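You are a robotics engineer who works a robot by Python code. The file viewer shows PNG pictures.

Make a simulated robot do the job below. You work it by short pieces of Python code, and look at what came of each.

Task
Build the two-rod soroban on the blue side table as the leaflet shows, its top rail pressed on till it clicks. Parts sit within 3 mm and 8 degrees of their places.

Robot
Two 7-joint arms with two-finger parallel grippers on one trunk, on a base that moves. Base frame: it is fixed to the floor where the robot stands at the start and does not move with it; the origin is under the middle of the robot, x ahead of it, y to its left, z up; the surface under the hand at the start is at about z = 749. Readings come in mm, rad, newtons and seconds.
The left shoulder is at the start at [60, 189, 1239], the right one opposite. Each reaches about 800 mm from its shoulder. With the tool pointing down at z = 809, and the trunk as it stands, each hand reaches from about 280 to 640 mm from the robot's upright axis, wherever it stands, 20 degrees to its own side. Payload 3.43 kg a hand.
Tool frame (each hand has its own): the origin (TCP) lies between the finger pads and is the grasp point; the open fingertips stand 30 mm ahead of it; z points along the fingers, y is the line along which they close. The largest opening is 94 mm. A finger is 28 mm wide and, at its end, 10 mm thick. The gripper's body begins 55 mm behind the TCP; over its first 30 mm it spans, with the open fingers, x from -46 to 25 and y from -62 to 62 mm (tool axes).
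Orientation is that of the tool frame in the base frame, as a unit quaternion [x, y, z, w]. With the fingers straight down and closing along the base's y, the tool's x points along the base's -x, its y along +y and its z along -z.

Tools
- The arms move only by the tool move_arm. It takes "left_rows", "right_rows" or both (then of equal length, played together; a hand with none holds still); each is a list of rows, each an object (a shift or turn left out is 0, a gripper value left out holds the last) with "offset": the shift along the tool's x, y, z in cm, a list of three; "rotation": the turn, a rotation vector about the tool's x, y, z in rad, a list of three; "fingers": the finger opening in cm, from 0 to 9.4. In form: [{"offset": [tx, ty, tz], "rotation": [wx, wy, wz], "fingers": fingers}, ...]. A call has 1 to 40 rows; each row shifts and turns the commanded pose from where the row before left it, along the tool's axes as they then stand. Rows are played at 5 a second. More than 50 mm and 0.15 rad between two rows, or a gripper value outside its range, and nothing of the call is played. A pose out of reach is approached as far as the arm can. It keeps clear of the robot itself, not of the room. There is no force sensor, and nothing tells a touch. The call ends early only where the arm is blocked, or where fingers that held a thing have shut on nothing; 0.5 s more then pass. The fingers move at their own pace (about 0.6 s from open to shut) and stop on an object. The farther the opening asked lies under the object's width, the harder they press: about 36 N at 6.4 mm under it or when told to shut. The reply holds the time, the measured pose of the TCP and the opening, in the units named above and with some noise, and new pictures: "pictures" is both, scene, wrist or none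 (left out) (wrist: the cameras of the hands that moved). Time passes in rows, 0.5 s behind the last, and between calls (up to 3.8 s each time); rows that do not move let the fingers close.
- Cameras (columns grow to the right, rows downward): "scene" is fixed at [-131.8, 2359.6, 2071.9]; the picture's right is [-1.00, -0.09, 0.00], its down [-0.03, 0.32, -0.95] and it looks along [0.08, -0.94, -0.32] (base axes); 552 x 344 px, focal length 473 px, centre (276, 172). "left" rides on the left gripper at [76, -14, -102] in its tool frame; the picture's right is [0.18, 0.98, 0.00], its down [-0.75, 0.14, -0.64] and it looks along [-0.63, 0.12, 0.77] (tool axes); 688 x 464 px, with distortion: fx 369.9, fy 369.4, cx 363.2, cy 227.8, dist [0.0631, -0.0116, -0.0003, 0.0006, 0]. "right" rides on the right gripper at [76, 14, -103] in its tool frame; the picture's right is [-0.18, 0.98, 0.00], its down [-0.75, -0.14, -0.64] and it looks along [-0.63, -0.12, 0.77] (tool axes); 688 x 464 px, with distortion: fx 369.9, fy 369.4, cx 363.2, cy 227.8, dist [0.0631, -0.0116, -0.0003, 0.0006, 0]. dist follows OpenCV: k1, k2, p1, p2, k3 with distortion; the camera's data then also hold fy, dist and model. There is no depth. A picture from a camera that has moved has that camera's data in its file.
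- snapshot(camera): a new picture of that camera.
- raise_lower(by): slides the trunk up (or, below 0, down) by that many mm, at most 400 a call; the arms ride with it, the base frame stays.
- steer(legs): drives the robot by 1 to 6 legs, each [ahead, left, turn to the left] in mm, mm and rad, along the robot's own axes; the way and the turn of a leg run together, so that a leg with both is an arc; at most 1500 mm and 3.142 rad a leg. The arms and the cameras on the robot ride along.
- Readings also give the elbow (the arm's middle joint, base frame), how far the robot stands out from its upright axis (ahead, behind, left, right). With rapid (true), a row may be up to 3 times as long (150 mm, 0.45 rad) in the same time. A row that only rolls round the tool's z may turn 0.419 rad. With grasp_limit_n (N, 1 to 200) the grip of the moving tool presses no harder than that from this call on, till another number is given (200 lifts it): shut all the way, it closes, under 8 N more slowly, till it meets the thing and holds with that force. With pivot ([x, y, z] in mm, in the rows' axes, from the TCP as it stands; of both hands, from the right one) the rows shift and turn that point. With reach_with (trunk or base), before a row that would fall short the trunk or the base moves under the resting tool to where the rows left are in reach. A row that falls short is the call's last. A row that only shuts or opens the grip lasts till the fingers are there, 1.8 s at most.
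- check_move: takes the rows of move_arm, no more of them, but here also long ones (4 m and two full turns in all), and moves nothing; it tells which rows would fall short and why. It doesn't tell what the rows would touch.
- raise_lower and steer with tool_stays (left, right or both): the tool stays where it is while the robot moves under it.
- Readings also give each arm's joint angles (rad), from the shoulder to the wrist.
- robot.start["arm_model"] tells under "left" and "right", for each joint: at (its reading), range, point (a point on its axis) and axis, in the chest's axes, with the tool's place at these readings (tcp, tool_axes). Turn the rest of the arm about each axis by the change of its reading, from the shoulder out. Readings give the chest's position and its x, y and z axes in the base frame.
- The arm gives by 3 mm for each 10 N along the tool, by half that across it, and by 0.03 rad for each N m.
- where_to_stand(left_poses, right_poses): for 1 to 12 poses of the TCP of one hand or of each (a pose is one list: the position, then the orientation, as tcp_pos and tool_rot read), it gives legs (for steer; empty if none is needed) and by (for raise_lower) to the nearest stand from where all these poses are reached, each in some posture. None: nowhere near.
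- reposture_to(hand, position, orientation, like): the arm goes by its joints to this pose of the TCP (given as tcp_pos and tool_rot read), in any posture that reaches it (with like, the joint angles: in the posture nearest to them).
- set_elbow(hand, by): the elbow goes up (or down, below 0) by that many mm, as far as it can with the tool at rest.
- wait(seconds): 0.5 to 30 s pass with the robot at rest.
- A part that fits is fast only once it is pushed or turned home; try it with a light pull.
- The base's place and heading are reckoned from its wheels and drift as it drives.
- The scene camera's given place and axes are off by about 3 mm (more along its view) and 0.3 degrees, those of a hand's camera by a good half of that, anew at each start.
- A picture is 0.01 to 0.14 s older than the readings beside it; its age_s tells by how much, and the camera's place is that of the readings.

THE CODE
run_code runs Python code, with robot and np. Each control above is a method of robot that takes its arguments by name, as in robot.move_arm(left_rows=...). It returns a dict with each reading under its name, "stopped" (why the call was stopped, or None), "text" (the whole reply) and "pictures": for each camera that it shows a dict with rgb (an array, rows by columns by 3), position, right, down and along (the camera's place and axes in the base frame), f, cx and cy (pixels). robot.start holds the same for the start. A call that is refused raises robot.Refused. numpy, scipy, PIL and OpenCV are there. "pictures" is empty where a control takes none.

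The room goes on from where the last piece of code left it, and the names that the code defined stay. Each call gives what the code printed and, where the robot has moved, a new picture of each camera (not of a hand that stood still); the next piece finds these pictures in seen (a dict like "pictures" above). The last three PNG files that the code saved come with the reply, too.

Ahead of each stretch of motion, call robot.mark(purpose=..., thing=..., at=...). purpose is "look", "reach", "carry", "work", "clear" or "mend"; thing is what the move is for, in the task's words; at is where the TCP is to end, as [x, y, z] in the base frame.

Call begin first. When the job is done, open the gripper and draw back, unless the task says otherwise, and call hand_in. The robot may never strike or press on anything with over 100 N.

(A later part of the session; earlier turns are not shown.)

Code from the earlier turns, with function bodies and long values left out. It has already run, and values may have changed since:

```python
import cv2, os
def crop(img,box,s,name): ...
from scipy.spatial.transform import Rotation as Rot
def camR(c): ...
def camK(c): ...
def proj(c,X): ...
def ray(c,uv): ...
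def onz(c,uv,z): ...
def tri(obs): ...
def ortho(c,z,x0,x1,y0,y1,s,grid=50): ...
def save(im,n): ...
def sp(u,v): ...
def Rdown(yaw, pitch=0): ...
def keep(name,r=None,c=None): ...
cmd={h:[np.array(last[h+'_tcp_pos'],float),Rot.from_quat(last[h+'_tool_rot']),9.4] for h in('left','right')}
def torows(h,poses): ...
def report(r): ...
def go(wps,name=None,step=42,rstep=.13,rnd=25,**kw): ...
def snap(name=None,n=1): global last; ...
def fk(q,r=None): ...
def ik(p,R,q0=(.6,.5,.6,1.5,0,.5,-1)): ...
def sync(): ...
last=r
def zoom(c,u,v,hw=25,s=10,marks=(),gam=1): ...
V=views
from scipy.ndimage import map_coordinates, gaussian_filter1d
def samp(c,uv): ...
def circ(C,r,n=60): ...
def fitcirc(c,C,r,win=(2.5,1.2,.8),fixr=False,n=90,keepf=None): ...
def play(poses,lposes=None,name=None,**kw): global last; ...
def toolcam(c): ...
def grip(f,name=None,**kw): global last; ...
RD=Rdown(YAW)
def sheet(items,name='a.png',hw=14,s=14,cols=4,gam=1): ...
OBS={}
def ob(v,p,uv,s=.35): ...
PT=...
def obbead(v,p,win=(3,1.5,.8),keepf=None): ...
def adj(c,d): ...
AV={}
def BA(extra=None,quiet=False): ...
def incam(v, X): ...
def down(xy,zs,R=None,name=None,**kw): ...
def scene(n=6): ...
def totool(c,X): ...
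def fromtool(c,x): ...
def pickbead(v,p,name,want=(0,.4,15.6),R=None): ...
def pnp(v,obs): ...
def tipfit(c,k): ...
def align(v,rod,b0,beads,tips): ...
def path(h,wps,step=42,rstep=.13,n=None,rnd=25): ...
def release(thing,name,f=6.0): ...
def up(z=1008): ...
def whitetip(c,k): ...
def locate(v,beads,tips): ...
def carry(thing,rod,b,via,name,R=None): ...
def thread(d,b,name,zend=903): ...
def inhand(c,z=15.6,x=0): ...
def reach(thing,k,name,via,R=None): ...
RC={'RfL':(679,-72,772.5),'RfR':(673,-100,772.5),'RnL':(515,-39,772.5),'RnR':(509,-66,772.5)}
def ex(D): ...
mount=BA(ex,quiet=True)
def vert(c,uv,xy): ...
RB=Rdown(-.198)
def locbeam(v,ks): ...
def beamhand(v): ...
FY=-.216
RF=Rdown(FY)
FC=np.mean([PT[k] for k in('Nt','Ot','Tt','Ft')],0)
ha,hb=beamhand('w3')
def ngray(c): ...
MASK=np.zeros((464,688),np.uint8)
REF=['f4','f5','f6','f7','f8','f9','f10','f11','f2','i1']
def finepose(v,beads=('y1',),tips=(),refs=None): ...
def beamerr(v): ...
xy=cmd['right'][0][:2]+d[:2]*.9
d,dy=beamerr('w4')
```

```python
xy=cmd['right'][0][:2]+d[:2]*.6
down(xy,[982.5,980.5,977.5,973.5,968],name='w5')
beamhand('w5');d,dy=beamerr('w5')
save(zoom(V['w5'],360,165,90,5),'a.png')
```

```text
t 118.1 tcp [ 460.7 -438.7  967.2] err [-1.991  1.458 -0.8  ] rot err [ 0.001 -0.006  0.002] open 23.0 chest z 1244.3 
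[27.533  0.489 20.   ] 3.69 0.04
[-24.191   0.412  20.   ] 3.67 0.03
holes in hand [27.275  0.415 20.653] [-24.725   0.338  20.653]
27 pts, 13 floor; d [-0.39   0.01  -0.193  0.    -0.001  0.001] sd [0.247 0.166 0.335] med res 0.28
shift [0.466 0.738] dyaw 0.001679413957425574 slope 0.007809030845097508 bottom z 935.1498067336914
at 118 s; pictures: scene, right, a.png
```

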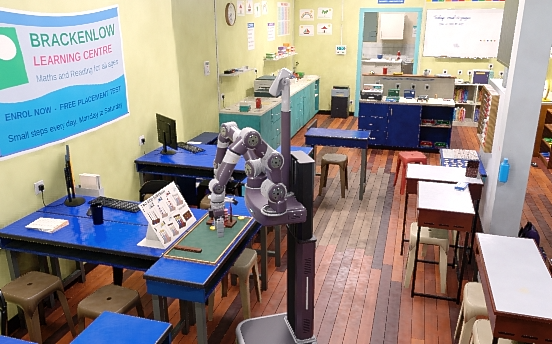

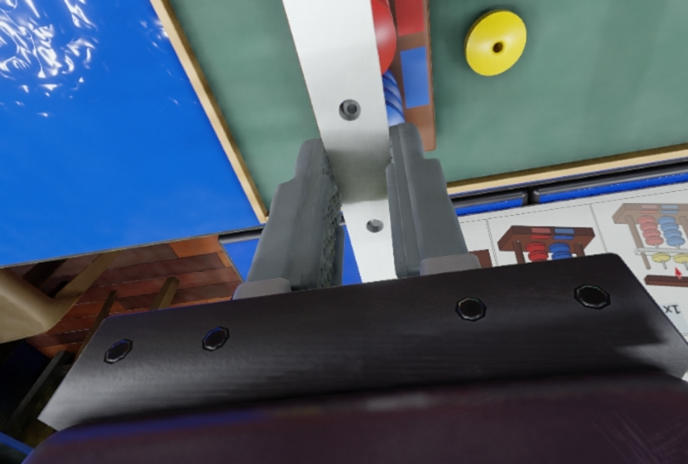

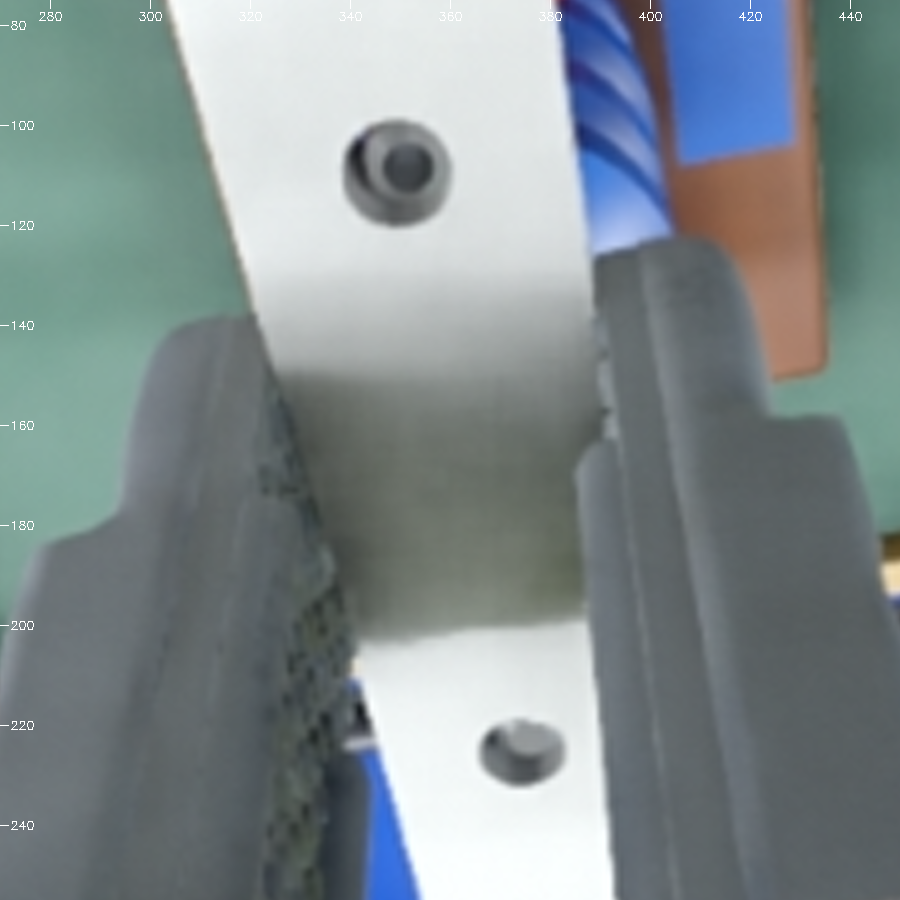

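```python
zs=[vert(AV['f1'],(260.5,157.5),(529.3,-453.6))[2],vert(AV['s1'],(594,61),PT['Nt'])[2],vert(AV['h2'],(392,184),PT['Nt'])[2]];print(zs)
zsh=float(np.median(zs));assert 880<zsh<890
xy=cmd['right'][0][:2]+d[:2]*.8
ze=zsh+32.5+.8
down(xy,[960,945,931,ze+4,ze],name='w6')
beamhand('w6')
```

```text
[np.float64(886.4255073401607), np.float64(887.2622090436952), np.float64(887.0275411502192)]
t 119.3 tcp [ 463.4 -439.2  918.8] err [ 0.336  0.367 -1.528] rot err [ 0.004 -0.004 -0.   ] open 23.0 chest z 1244.3 
[27.564  1.051 20.   ] 3.56 0.08
[-24.383   0.521  20.   ] 3.96 0.08
holes in hand [27.517  1.038 20.118] [-24.48    0.508  20.118]
at 119 s; pictures: scene, right
```

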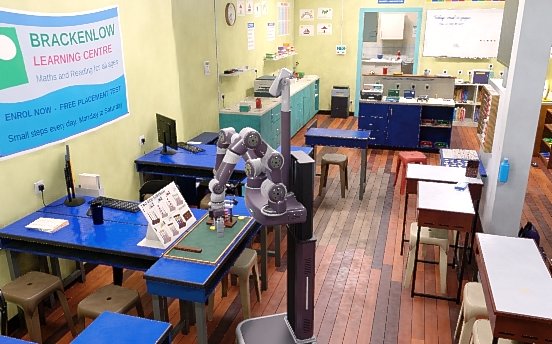

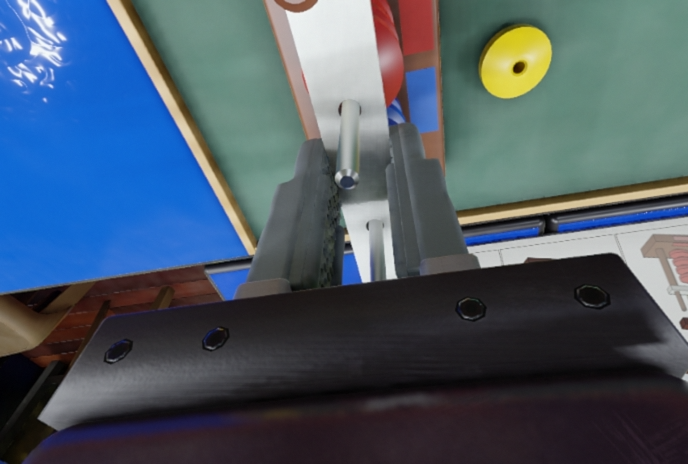

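```python
release('white beam','o9');save(V['o9']['rgb'],'b.png')
RY=Rdown(1.2)
robot.mark(purpose='reach',thing='yellow bead',at=[346,-518,788])
go([up(),((352,-514,1003),Rdown(.5)),((346,-518.5,865),RY),((346,-518.5,822),)],name='h10',rstep=.14)
obbead('h10','y2')
save(ortho(V['h10'],768,270,450,-590,-430,4,grid=20),'c.png')
```

```text
t 119.9 tcp [ 463.4 -438.9  918.5] err [ 0.336  0.667 -1.828] rot err [ 0.004 -0.002 -0.002] open 60.2 chest z 1244.3 
t 123.4 tcp [ 344.5 -515.4  821.6] err [-1.5  3.1 -0.4] rot err [ 0.001 -0.002 -0.002] open 60.2 chest z 1244.3 
h10 y2 [ 345.096 -519.076  772.603] 21.13 0.06
at 123 s; pictures: scene, right, b.png, c.png
```

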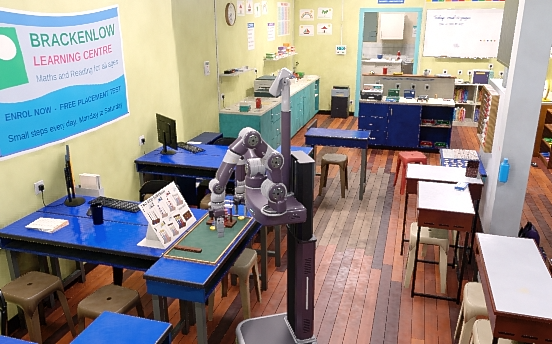

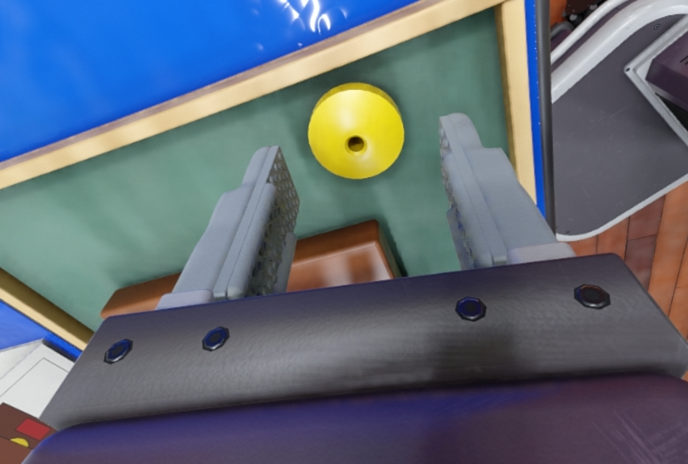

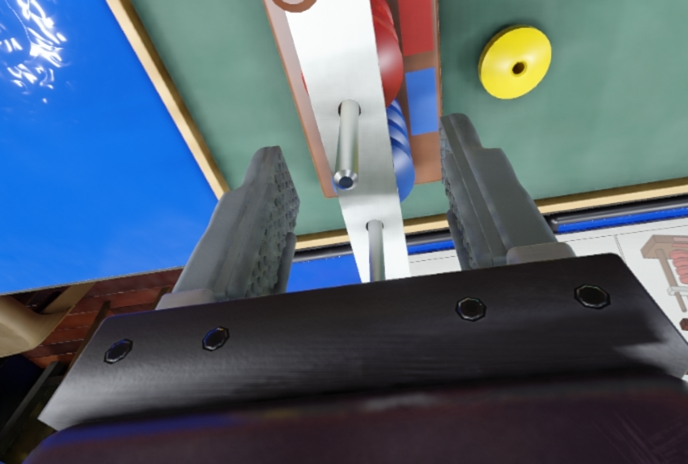

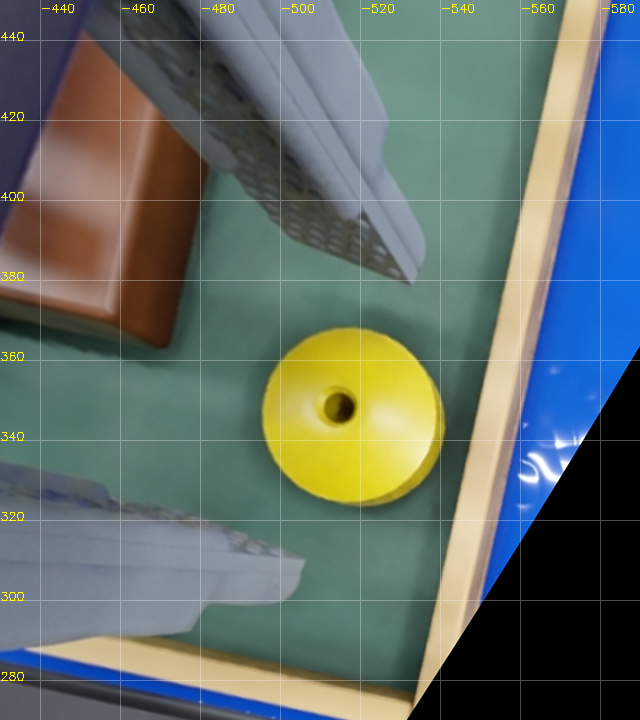

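```python
def carry(thing,rod,b,via,name,R=None):
    R=R or RD;t=PT[rod][:2]-R.apply(b)[:2]+[-1.3,-.6];z=PT[rod][2]+b[2]+15+7
    robot.mark(purpose='carry',thing=thing,at=[float(t[0]),float(t[1]),934])
    go(via+[((t[0],t[1],1010),R),((t[0],t[1],z),)],name=name,rnd=20,rstep=.14)
bh=pickbead('h10','y2','g10',want=(1.2,.4,16.8),R=RY)
carry('yellow bead','Ot',bh,[up(865),((356,-510,1008),Rdown(.5))],'f12')
d=align('f12','Ot',bh,['y1'],['Nt','Tt'])
```

```text
bead [ 345.095 -519.077  772.603] shift [  2.329  -2.853 -32.713]
t 124.4 tcp [ 347.7 -517.9  788.4] err [-0.629  3.453 -0.887] rot err [-0.001 -0.003 -0.002] open 60.2 chest z 1244.3 
t 126.0 tcp [ 347.9 -518.1  788.2] err [-0.429  3.253 -1.087] rot err [ 0.003 -0.005 -0.002] open 41.0 chest z 1242.5 
in hand [ 2.065  0.45  15.416] 0.06889063712738341
t 129.5 tcp [ 438.5 -432.8  983.2] err [0.104 2.031 1.057] rot err [ 0.002 -0.004 -0.   ] open 41.0 chest z 1245.4 
pnp [ 0.149 -1.708  0.07  -0.001 -0.001 -0.   ] max res 0.81
in hand [ 1.8    0.52  15.735] 0.07 shift [-0.811  0.424 -6.579]
at 129 s; pictures: scene, right, a.png
```

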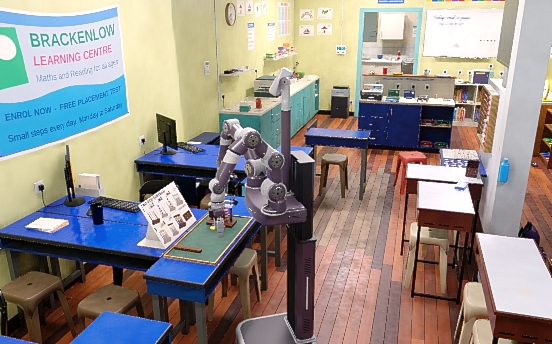

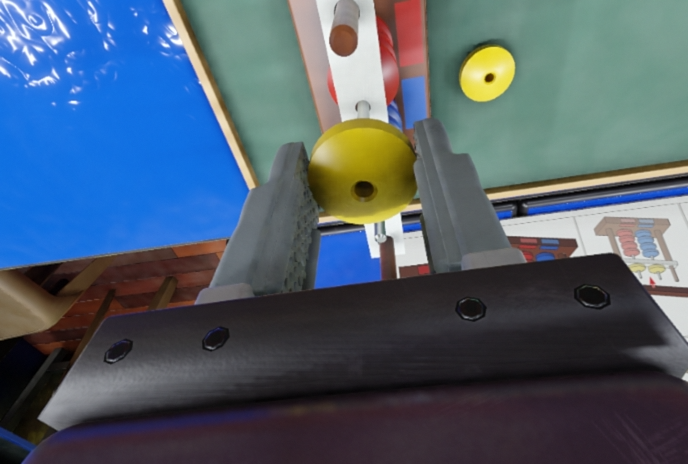

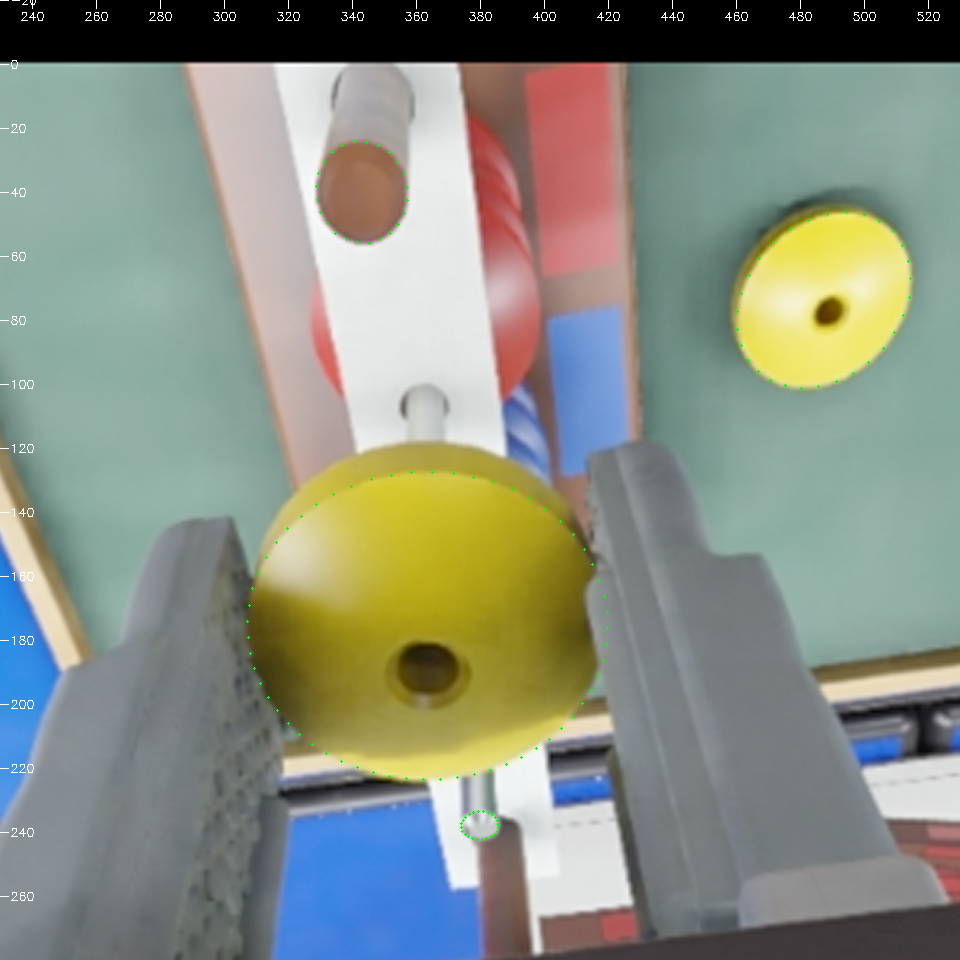

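```python
def thread2(d,b,name):
    assert np.linalg.norm(d[:2])<3.2,d
    xy=cmd['right'][0][:2]+.7*d[:2];z0=944.7+b[2]+15;ze=899+b[2]+15+3
    down(xy,[z0+3,z0,z0-4,z0-11,z0-24,ze+6,ze],name=name)
    T=toolcam(V[name]);C,r,e=fitcirc(T,b,21,win=(1.5,.6,.4),keepf=lambda d:abs(d[:,0])>.3,fixr=True);print('bead after',C,e)
    return np.linalg.norm(C-b)<1.2 and e<.2
ok=thread2(d,bh,'i10');save(V['i10']['rgb'],'a.png');assert ok
release('yellow bead','o10');save(V['o10']['rgb'],'b.png')
cmd['right'][1]=Rot.from_rotvec([.001,-.003,0])*RD
RY=Rdown(-1.55)
robot.mark(purpose='reach',thing='yellow bead',at=[500.5,-350,789])
go([up(),((497,-354,1003),Rdown(-.85)),((500.5,-350.5,865),RY),((500.5,-350.5,822),)],name='h11',rstep=.14)
obbead('h11','y1')
```

```text
t 131.3 tcp [ 439.4 -433.7  932.3] err [ 1.572  0.834 -0.116] rot err [ 0.002 -0.002  0.002] open 41.0 chest z 1245.4 
bead after [ 1.979  0.526 15.416] 0.11519925045910462
t 131.8 tcp [ 439.4 -435.8  932.8] err [ 1.572 -1.266  0.384] rot err [ 0.002 -0.     0.002] open 60.1 chest z 1245.4 
t 135.3 tcp [ 501.8 -347.1  820.2] err [ 1.3  3.4 -1.8] rot err [-0.     0.003  0.002] open 60.1 chest z 1244.2 
h11 y1 [ 500.313 -347.324  772.607] 20.92 0.05
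at 135 s; pictures: scene, right, a.png, b.png
```

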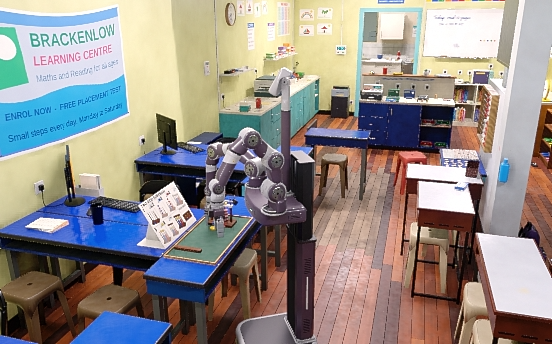

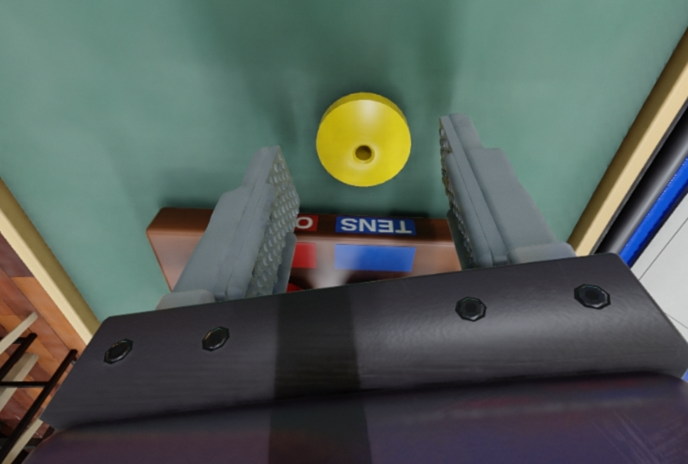

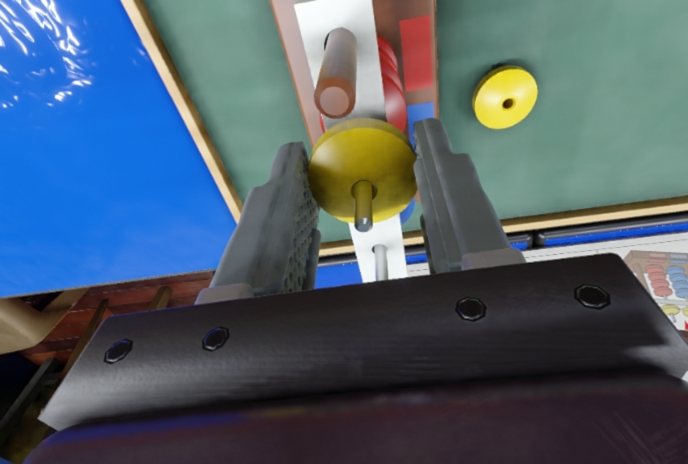

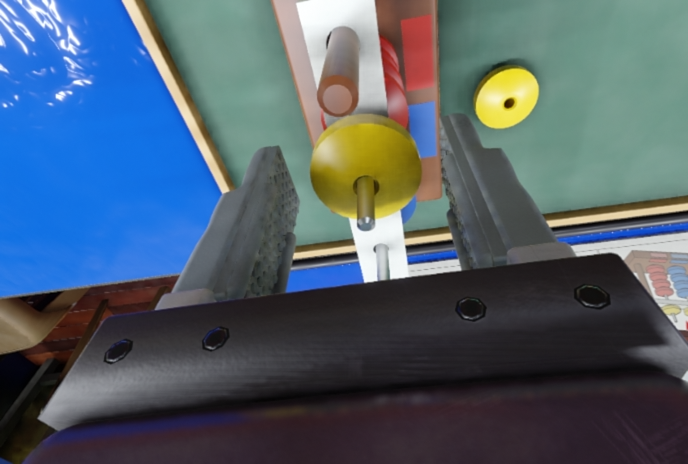

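```python
bh=pickbead('h11','y1','g11',want=(1.2,.4,16.5),R=RY)
carry('yellow bead','Tt',bh,[up(865),((499,-362,1008),Rdown(-.85))],'f13')
d=align('f13','Tt',bh,[],['Ot','Ft'])
c=finepose('f13',beads=());d2=PT['Tt']-fromtool(c,bh+[0,0,15]);print(d2)
```

```text
bead [ 500.312 -347.325  772.607] shift [ -0.617  -1.661 -30.68 ]
t 136.3 tcp [ 500.2 -350.7  790.2] err [ 0.317  1.461 -1.12 ] rot err [-0.     0.003  0.002] open 60.1 chest z 1244.2 
t 137.6 tcp [ 499.6 -350.7  789.7] err [-0.283  1.461 -1.62 ] rot err [-0.001  0.001  0.002] open 41.1 chest z 1244.2 
in hand [ 3.701  0.672 15.556] 0.14320770702000374
t 140.8 tcp [ 491.5 -447.1  980.7] err [ 0.798 -0.504 -1.59 ] rot err [ 0.004 -0.    -0.002] open 41.1 chest z 1244.2 
pnp [-1.226  0.357  0.505  0.     0.    -0.   ] max res 0.73
in hand [ 3.232  0.665 16.413] 0.08 shift [-0.636  1.127 -2.646]
44 pts, 18 floor; d [-1.1    0.392  0.094 -0.001 -0.001 -0.001] sd [0.208 0.127 0.23 ] med res 0.3
[-0.49   1.265 -4.243]
at 141 s; pictures: scene, right, a.png
```

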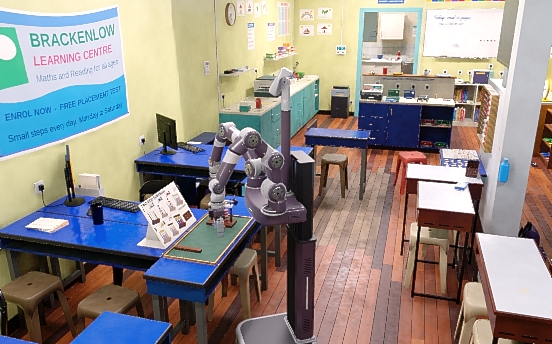

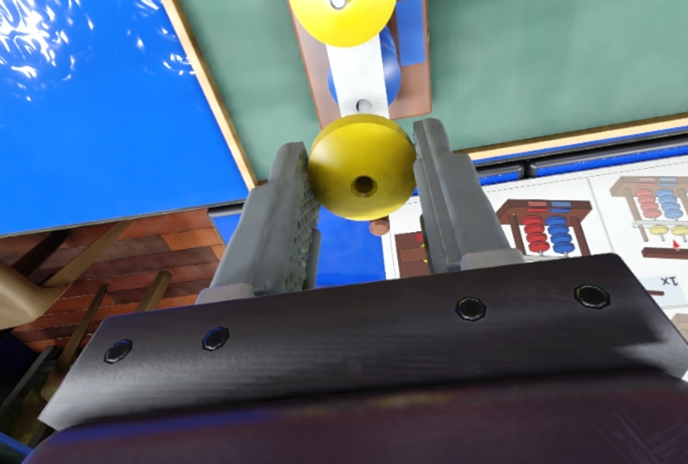

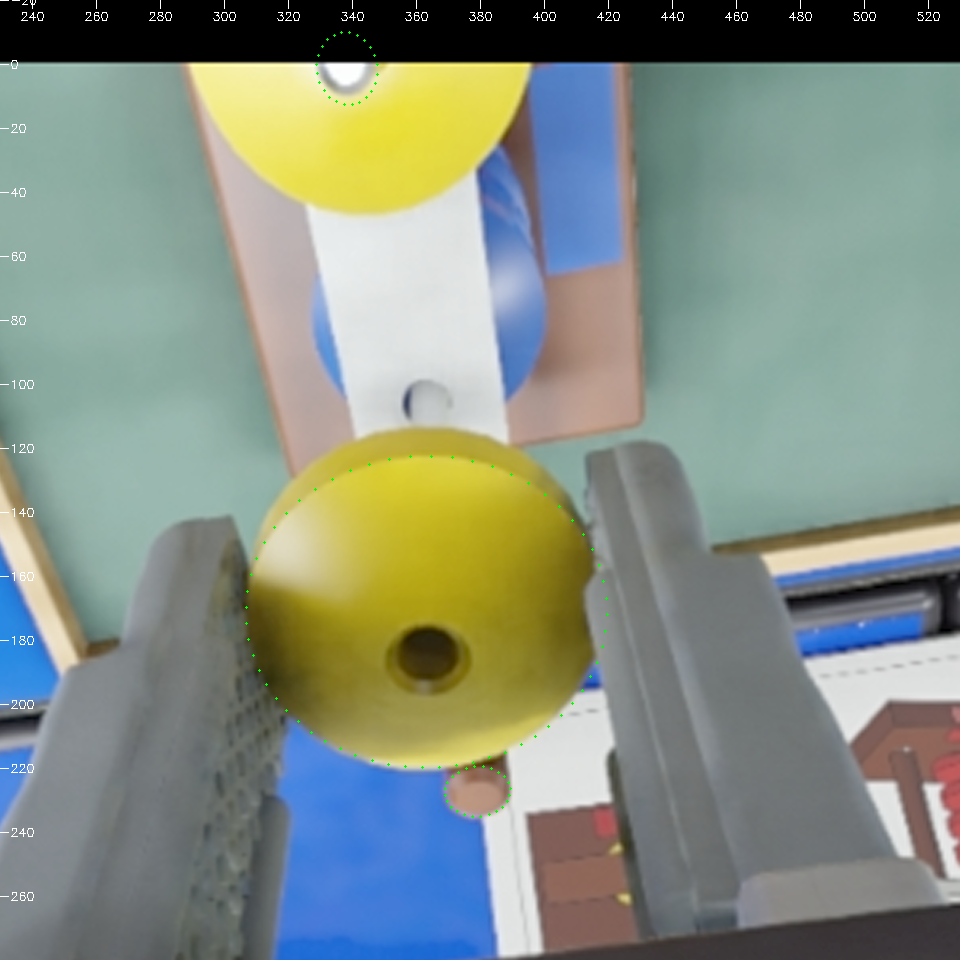

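```python
ob('f13','Ot',(337.7,-.3),.8)
c=finepose('f13',beads=());d=PT['Tt']-fromtool(c,np.array([3.4,.65,31]));print(d)
ok=thread2(d,bh,'i11');save(V['i11']['rgb'],'a.png');assert ok
release('yellow bead','o11');save(V['o11']['rgb'],'b.png')
RR=Rdown(-.231)
robot.mark(purpose='reach',thing='top rail',at=[592.8,-68.3,790])
go([up(),((498,-385,1005),),((540,-63,905),RR,5.0)],name='t1')
save(ortho(V['t1'],774.7,490,700,-130,0,5,grid=20),'c.png')
```

```text
44 pts, 18 floor; d [-0.704  0.426  0.185 -0.001 -0.001 -0.001] sd [0.197 0.138 0.237] med res 0.3
[-1.088  1.317 -3.845]
t 142.6 tcp [ 490.1 -445.7  932.5] err [ 0.16  -0.025 -0.056] rot err [ 0.004 -0.    -0.002] open 41.1 chest z 1244.2 
bead after [ 3.577  0.845 15.556] 0.11909186030386998
t 143.2 tcp [ 489.5 -447.9  932.5] err [-0.44  -2.225 -0.056] rot err [ 0.     0.    -0.004] open 59.5 chest z 1244.2 
t 146.8 tcp [541.1 -63.2 905.2] err [ 1.1 -0.2  0.2] rot err [ 0.002 -0.004  0.002] open 50.7 chest z 1245.1
at 147 s; pictures: scene, right, a.png, b.png, c.png
```

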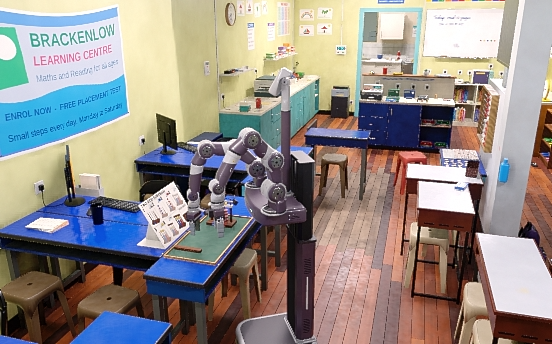

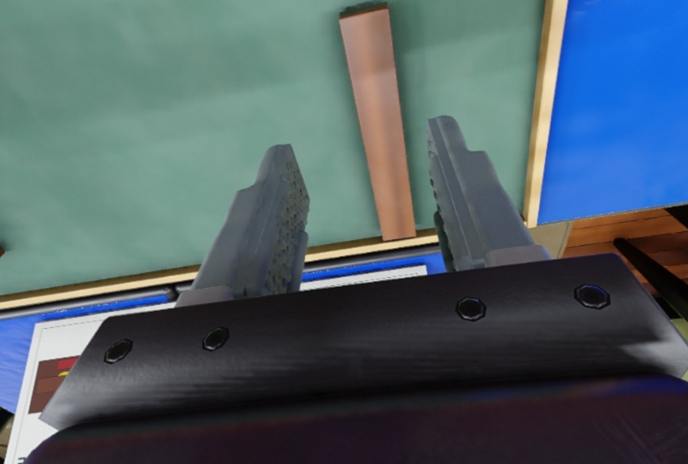

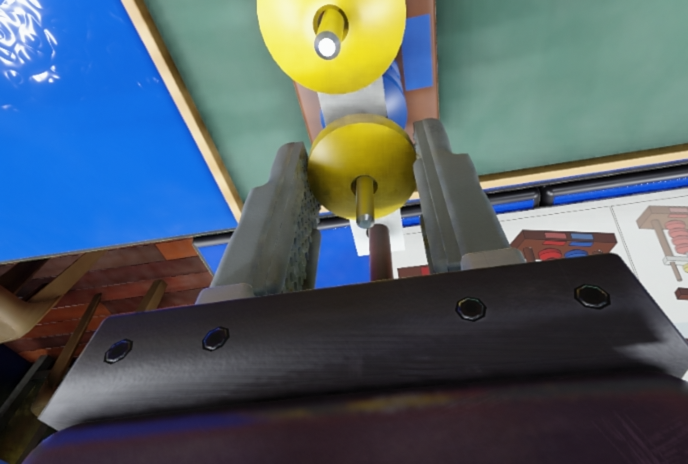

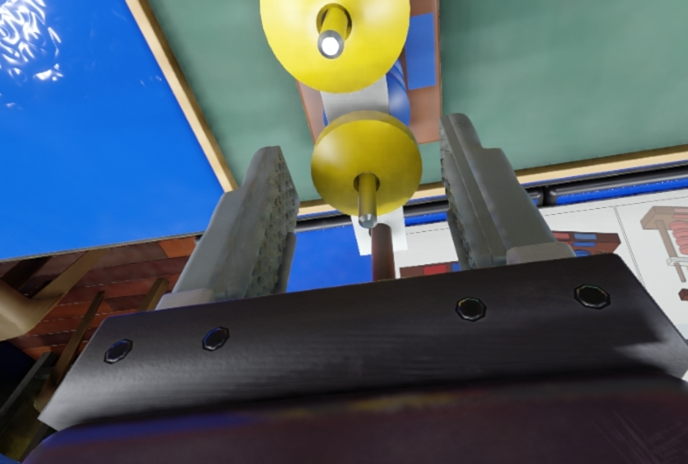

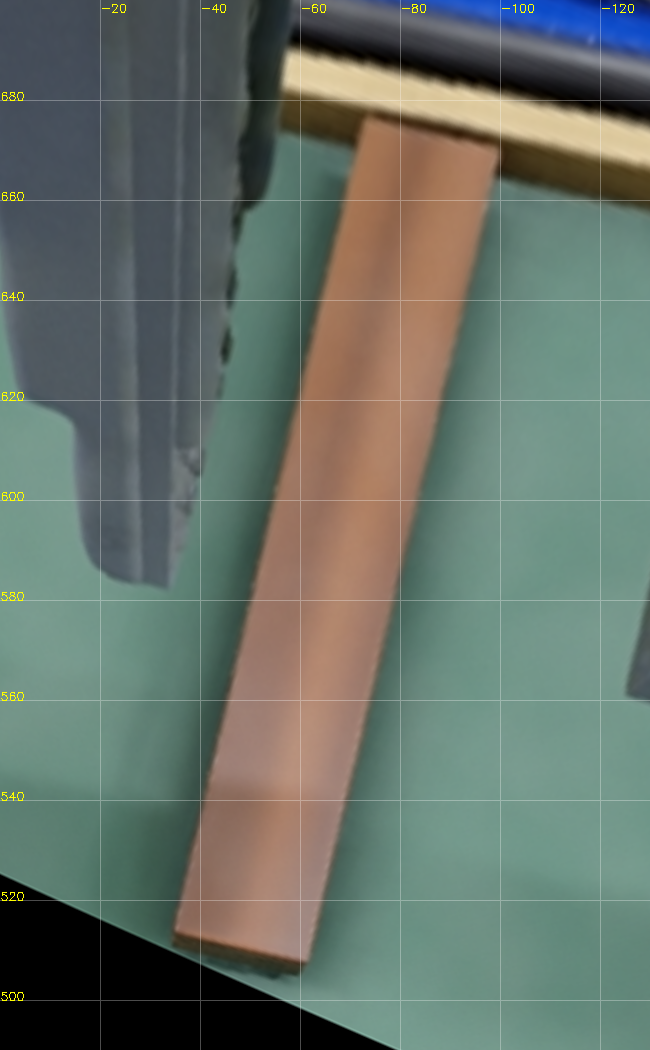

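```python
cmd['right'][1]=Rot.from_rotvec([.001,-.002,0])*RR
RR=Rdown(-.23)
go([((591.5,-68,845),RR),((592.3,-68,823),)],name='t2')
def mcam(v): c=V[v];return adj(c,np.r_[c['rot'].apply(mount[:3]),c['rot'].apply(mount[3:])])
sheet([('t2',proj(mcam('t2'),PT['RfL'])),('t2',proj(mcam('t2'),PT['RfR'])),('t1',proj(mcam('t1'),PT['RfL'])),('t1',proj(mcam('t1'),PT['RfR'])),('t1',(339,19)),('t1',(388,9))],cols=3)
```

```text
t 148.3 tcp [591.8 -67.6 824.8] err [-0.5  0.4  1.8] rot err [0.    0.    0.001] open 50.7 chest z 1245.1
at 148 s; pictures: scene, right, a.png
```

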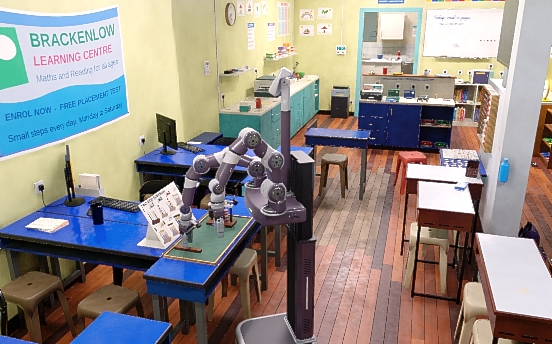

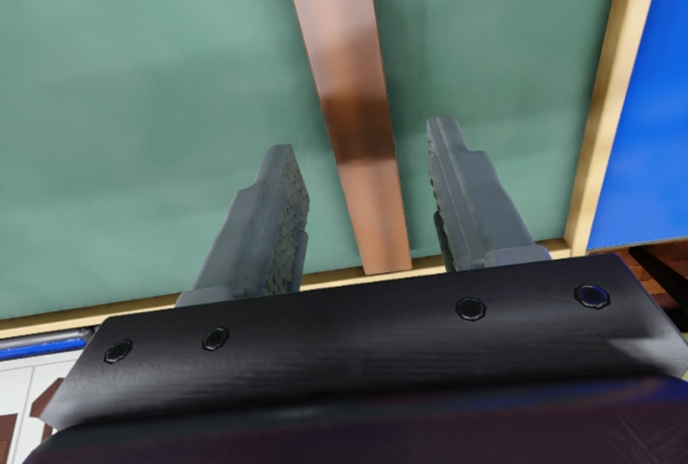

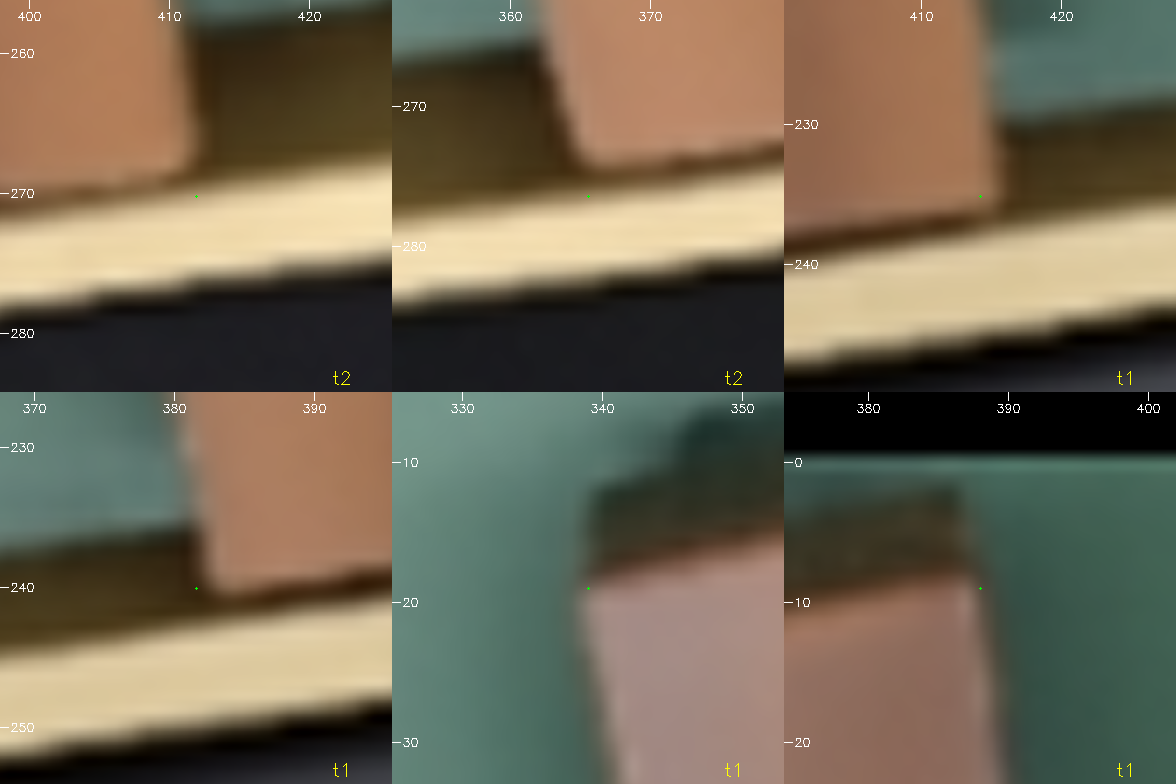

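```python
PT['RnL']=np.array([514,-35.5,774.7]);PT['RnR']=np.array([508,-62.5,774.7])
for v,p,uv in [('t2','RfL',(412.3,268.3)),('t2','RfR',(365.2,274.5)),('t1','RfL',(415.8,236.3)),('t1','RfR',(382.5,240.7)),('t1','RnR',(338.3,18.3)),('t1','RnL',(388,7.3)),('h4','RnL',(340,236.2))]: ob(v,p,uv,.35)
ex0=ex
def ex2(D):
    z=np.array([D[k][2] for k in RC]);return np.r_[ex0(D),(z-z.mean())/.1,(D['RfL']-D['RfR']-D['RnL']+D['RnR'])[:2]/.2]
PTold={k:v.copy() for k,v in PT.items()};AVold=dict(AV);mold=mount.copy()
mount=BA(ex2,quiet=True)
RCn=np.mean([PT[k] for k in RC],0);u=(PT['RfL']+PT['RfR']-PT['RnL']-PT['RnR'])/2;print(RCn,np.linalg.norm(u),np.arctan2(u[1],u[0]))
c=AV['t2'];print('rail centre in tool',totool(c,RCn))
d=RCn-fromtool(c,(1.4,.35,totool(c,RCn)[2]));print(d)
p=cmd['right'][0]
go([((p[0]+.7*d[0],p[1]+.7*d[1],789),)],name='t3');r3_=last
grip(0,name='g12',grasp_limit_n=200)
for v in('t3','g12'):
    print(totool(mcam(v),RCn),V[v]['rot'].inv().apply(RCn-V[v]['tcp'])-mount[:3])
save(V['t3']['rgb'],'a.png')
```

```text
mount [-1.611 -0.274 -0.111 -0.002 -0.001  0.   ] rms 0.4504987418622701
Ft [ 529.023 -453.514  948.042]; Nt [ 396.719 -424.407  948.027]; Ot [ 437.874 -433.284  944.781]; RfL [677.913 -73.781 774.435]; RfR [ 671.704 -100.962  774.454]; RnL [514.381 -35.128 774.444]; RnR [508.147 -62.195 774.438]; Tb [ 488.432 -444.564  781.899]; Tt [ 488.58  -444.508  944.788]; b1 [ 610.415 -222.689  772.552]; b2 [ 338.922 -419.105  772.56 ]; b3 [467.611   1.185 772.559]; b4 [542.768  23.379 772.592]; h1 [ 510.513 -115.133  769.581]; h2 [ 551.685 -123.417  769.575]; h3 [ 602.662 -133.697  769.576]; h4 [ 643.71  -141.941  769.594]; r1 [ 590.183 -311.366  772.486]; r2 [ 483.51  -534.488  772.549]; r3 [ 545.675 -218.718  772.547]; r4 [615.661  -8.628 772.567]; y1 [ 500.52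  -349.81   772.579]; y2 [ 346.287 -517.787  772.597]; 
[593.036 -68.017 774.443] 168.06320595123125 -0.23241536421935513
rail centre in tool [-0.62  -0.115 49.363]
[ 1.863 -0.909 -0.002]
t 149.3 tcp [591.4 -69.1 788.9] err [-2.204 -0.464 -0.1  ] rot err [ 0.002 -0.     0.001] open 50.7 chest z 1245.1 
t 150.3 tcp [591.8 -68.8 789.2] err [-1.804 -0.164  0.2  ] rot err [0.    0.002 0.001] open 27.1 chest z 1245.1 
[-0.707  2.033 14.579] [ 0.26   1.671 14.57 ]
[-0.459  1.576 14.945] [ 0.555  1.321 14.866]
at 150 s; pictures: scene, right, a.png
```

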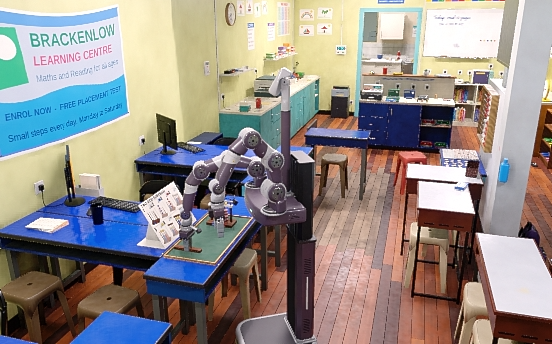

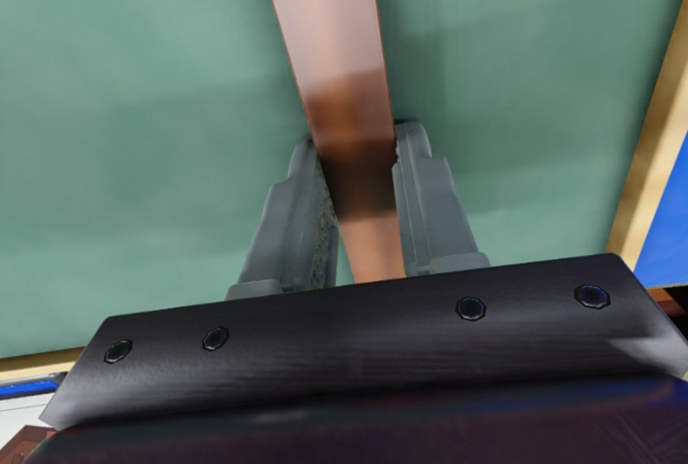

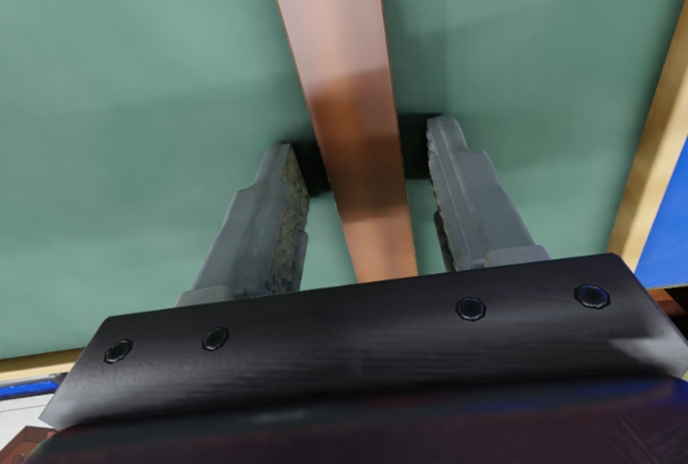

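```python
def edgepts(c,A,B,n=30,w=2.5,nrm=None):
    A=np.array(A,float);B=np.array(B,float);u=(B-A)/np.linalg.norm(B-A);nr=np.array([-u[1],u[0],0])
    t=np.arange(-w-1,w+1,.05);X=(A+np.linspace(0,1,n)[:,None]*(B-A))[:,None]+t[None,:,None]*nr
    g=np.linalg.norm(gaussian_filter1d(samp(c,proj(c,X)),5,axis=1,order=1),axis=2)*(abs(t)<=w)
    return X[np.arange(n),g.argmax(1)]
def railhand(v):
    T=toolcam(V[v]);o=[]
    for s in(-1,1):
        E=np.r_[edgepts(T,(18,s*14+.3,15),(52,s*14+.3,15))];o.append(np.polyfit(E[:,0],E[:,1],1))
    print('edges',o,'mid y at 35',(np.polyval(o[0],35)+np.polyval(o[1],35))/2,'width',np.polyval(o[1],35)-np.polyval(o[0],35))
railhand('g12');railhand('t3')
def bp(c,z,box,s=3):
    im=ortho(c,z,*box,s,grid=0).astype(np.float32).mean(2);im=np.log(im+5);return cv2.GaussianBlur(im,(0,0),2.5)-cv2.GaussianBlur(im,(0,0),12)
box=(520,700,-260,60);a=bp(AV['t2'],757.6,box);b=bp(mcam('g12'),757.6,box)
save(np.clip(128+5000*np.vstack([a,b]),0,255).astype(np.uint8),'a.png')
for x,y in[(560,-125),(590,-140),(540,-170),(580,-190),(540,-215),(600,-215),(590,0),(625,-5)]:
    i,j=int((700-x)*3),int((60-y)*3);h=45
    m=cv2.matchTemplate(a[i-h-12:i+h+12,j-h-12:j+h+12],b[i-h:i+h,j-h:j+h],cv2.TM_CCOEFF_NORMED);m=cv2.resize(m,None,fx=5,fy=5,interpolation=cv2.INTER_CUBIC);k=np.unravel_index(m.argmax(),m.shape)
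    print((x,y),'true minus seen',round(-(k[0]-62)/15,2),round(-(k[1]-62)/15,2),m.max().round(2))
```

```text
edges [array([  0.019, -14.023]), array([-0.001, 14.16 ])] mid y at 35 0.38499999999998735 width 27.47
edges [array([  0.023, -12.842]), array([-0.009, 15.863])] mid y at 35 1.7416666666666467 width 27.589999999999996
(560, -125) true minus seen -0.2 -0.27 0.65
(590, -140) true minus seen -4.13 -4.13 0.19
(540, -170) true minus seen -4.13 3.4 0.14
(580, -190) true minus seen -2.8 0.8 0.69
(540, -215) true minus seen 1.47 4.13 0.02
(600, -215) true minus seen -2.93 4.13 0.43
(590, 0) true minus seen 2.8 -1.07 0.9
(625, -5) true minus seen -4.13 4.13 0.63
at 150 s; pictures: a.png
```

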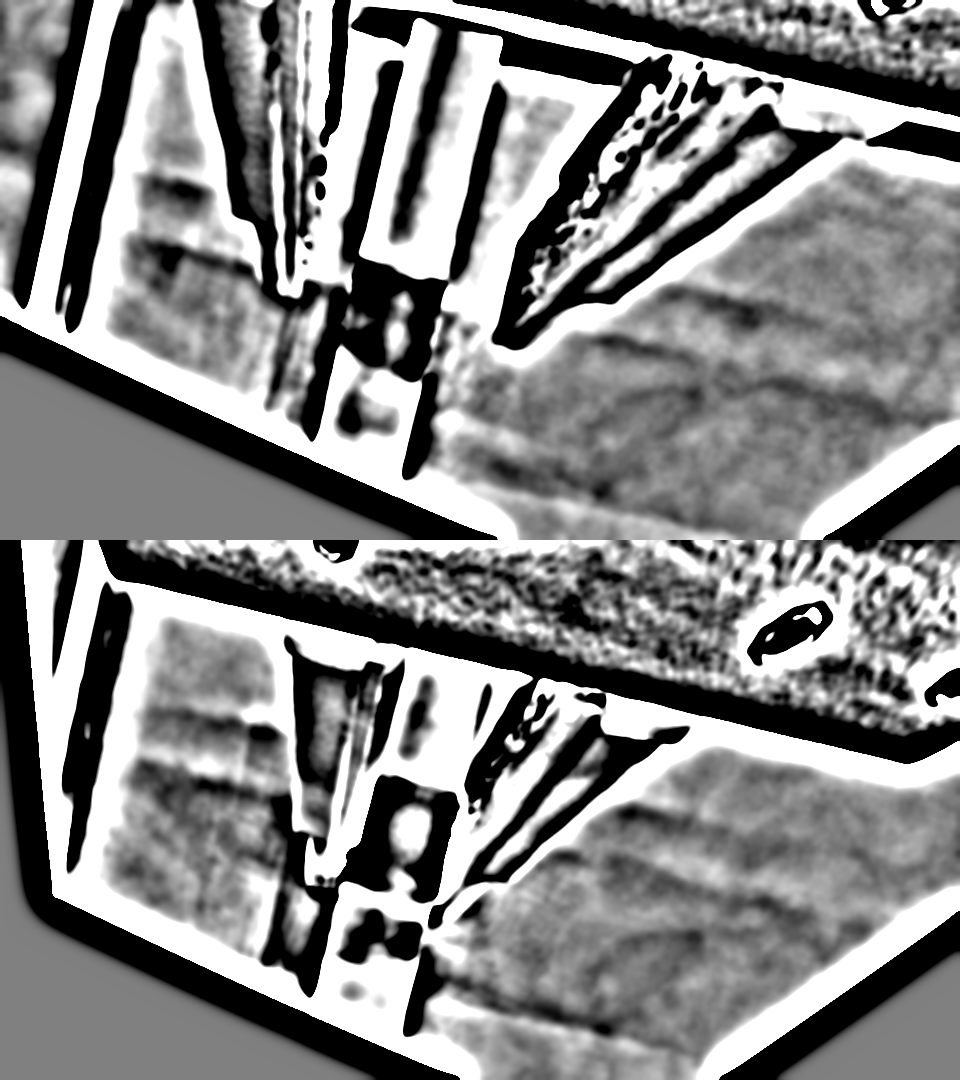

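```python
def edgepts(c,A,B,n=30,w=2.5,vec=(1,-1,0)):
    A=np.array(A,float);B=np.array(B,float);u=(B-A)/np.linalg.norm(B-A);nr=np.array([-u[1],u[0],0])
    t=np.arange(-w-1.5,w+1.5,.05);X=(A+np.linspace(0,1,n)[:,None]*(B-A))[:,None]+t[None,:,None]*nr
    g=abs(gaussian_filter1d(samp(c,proj(c,X))@np.array(vec),9,axis=1,order=1))*(abs(t)<=w)
    return X[np.arange(n),g.argmax(1)]
railhand('g12');railhand('t3')
cs=[AV['t2'],AV['v5'],mcam('t3'),mcam('g12')]
save(np.vstack([np.hstack([ortho(c,757.6,620,700,-340,-240,4,grid=10) for c in cs]),np.hstack([ortho(c,757.6,570,650,-30,70,4,grid=10) for c in cs])]),'a.png')
for c in cs:
    E=edgepts(c,(645,-270,757.6),(639,-301,757.6),w=5,vec=(0,1,1));F=edgepts(c,(605,29,757.6),(645,21.3,757.6),w=4)
    print('back',np.median(E[:,0]-.193*(E[:,1]+285)),'left',np.median(F[:,1]+.193*(F[:,0]-625)),'camz',c['position'][2])
```

```text
edges [array([ -0.   , -13.569]), array([ 0.005, 14.361])] mid y at 35 0.47333333333331673 width 28.09333333333333
edges [array([  0.002, -12.35 ]), array([ 0.004, 15.774])] mid y at 35 1.8091666666666493 width 28.188333333333325
back 640.8011951877702 left 29.22381641006665 camz 926.2629276515013
back 640.8808033815931 left 25.068098700931913 camz 922.6392713174746
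back 639.3973035883745 left 28.32853113933008 camz 891.5097257456235
back 639.3943725538917 left 28.379109016869716 camz 891.9074979562631
at 150 s; pictures: a.png
```

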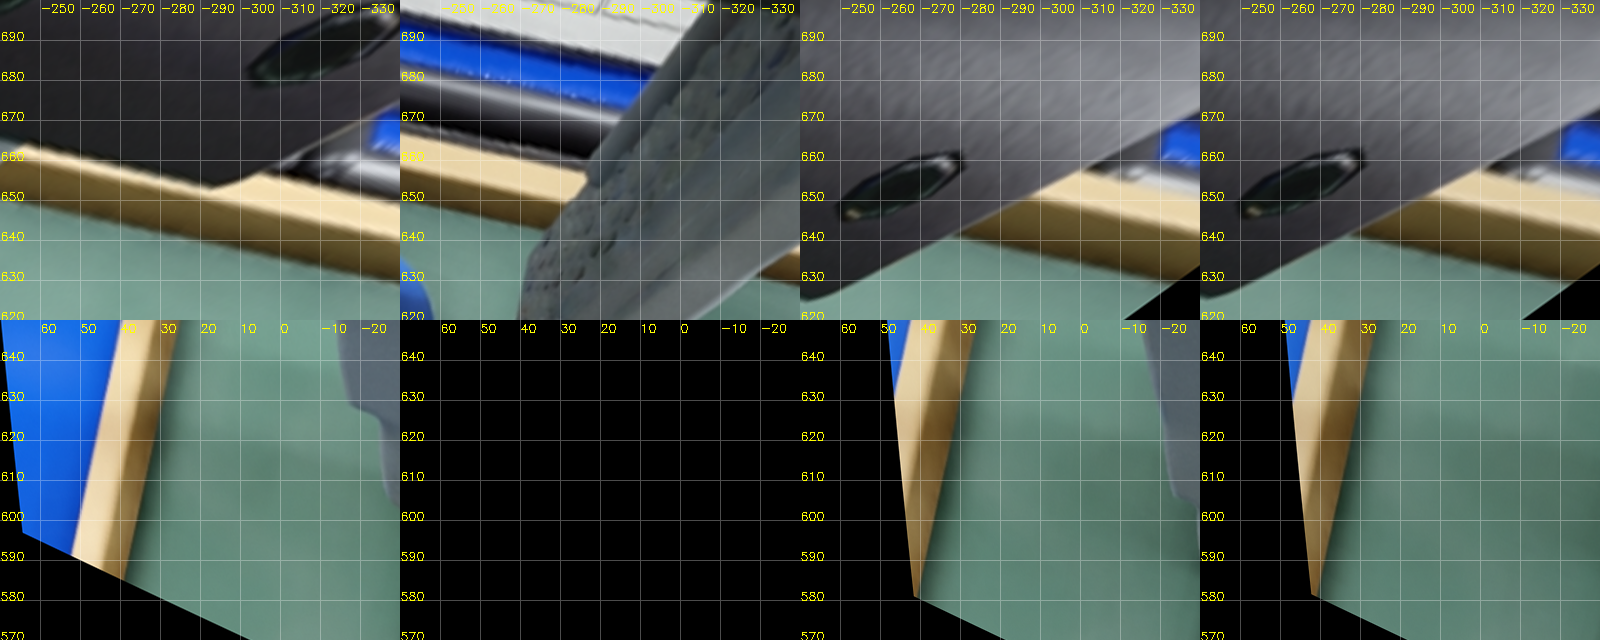

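```python
FC=np.mean([PT[k] for k in('Nt','Ot','Tt','Ft')],0);FY=float(np.arctan2(*(PT['Ft']-PT['Nt'])[[1,0]]));RF=Rdown(FY);print(FC,FY)
RH=np.array([.1,.4,31.9])
def railerr(v):
    c=finepose(v,beads=(),refs=REF+['w3','w4','w5']);a,b=fromtool(c,RH+[68,.1,0]),fromtool(c,RH-[68,.1,0]);d=FC-(a+b)/2;u=(b-a)/136
    print('shift',d[:2],'dyaw',FY-np.arctan2(u[1],u[0]),'slope',u[2],'bottom z',(a+b)[2]/2);railhand(v);return d,FY-np.arctan2(u[1],u[0])
robot.mark(purpose='carry',thing='top rail',at=[461.5,-439,970])
p=cmd['right'][0]
go([((p[0]-2,p[1],835),),((482,-358,1012),RF),((461.8,-439,1012),),((461.8,-439,986),)],name='t4',rnd=20)
d,dy=railerr('t4')
```

```text
[ 463.049 -438.928  946.409] -0.2165483453229132
t 154.2 tcp [ 459.  -441.   984.4] err [-2.8 -2.  -1.6] rot err [-0.002  0.004 -0.002] open 27.1 chest z 1245.8 
36 pts, 12 floor; d [-0.161  0.567  0.466  0.001  0.     0.001] sd [0.369 0.226 0.351] med res 0.3
shift [1.347 2.159] dyaw 0.004502648217908495 slope -0.0035777824785357634 bottom z 954.2159486481174
edges [array([  0.   , -13.546]), array([ 0.019, 13.945])] mid y at 35 0.5424999999999871 width 28.168333333333322
at 154 s; pictures: scene, right
```

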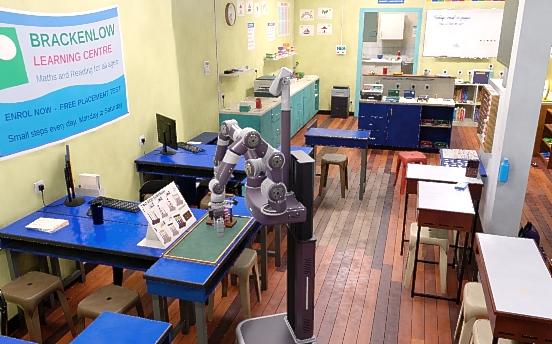

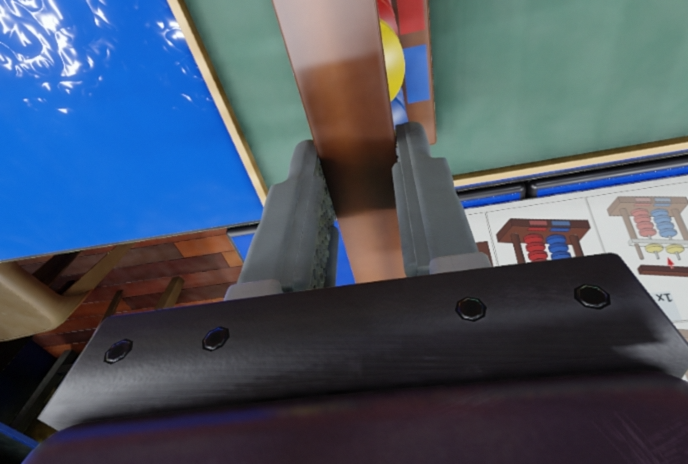

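```python
xy=cmd['right'][0][:2]+d[:2]*.75
R2=Rot.from_rotvec([0,-.002,.003])*cmd['right'][1]
down(xy,[983.5,982],R=R2,name='t5')
d,dy=railerr('t5')
```

```text
t 154.9 tcp [ 461.9 -437.7  982.3] err [-0.911 -0.319  0.3  ] rot err [-0.002  0.     0.001] open 27.1 chest z 1245.8 
38 pts, 15 floor; d [ 0.398  0.23  -0.135  0.    -0.    -0.   ] sd [0.372 0.231 0.352] med res 0.3
shift [-0.884 -0.68 ] dyaw -0.003988852217082534 slope 0.0035566562751161174 bottom z 950.5270247356431
edges [array([ -0.001, -13.506]), array([ 0.029, 13.706])] mid y at 35 0.585833333333321 width 28.264999999999997
at 155 s; pictures: scene, right
```

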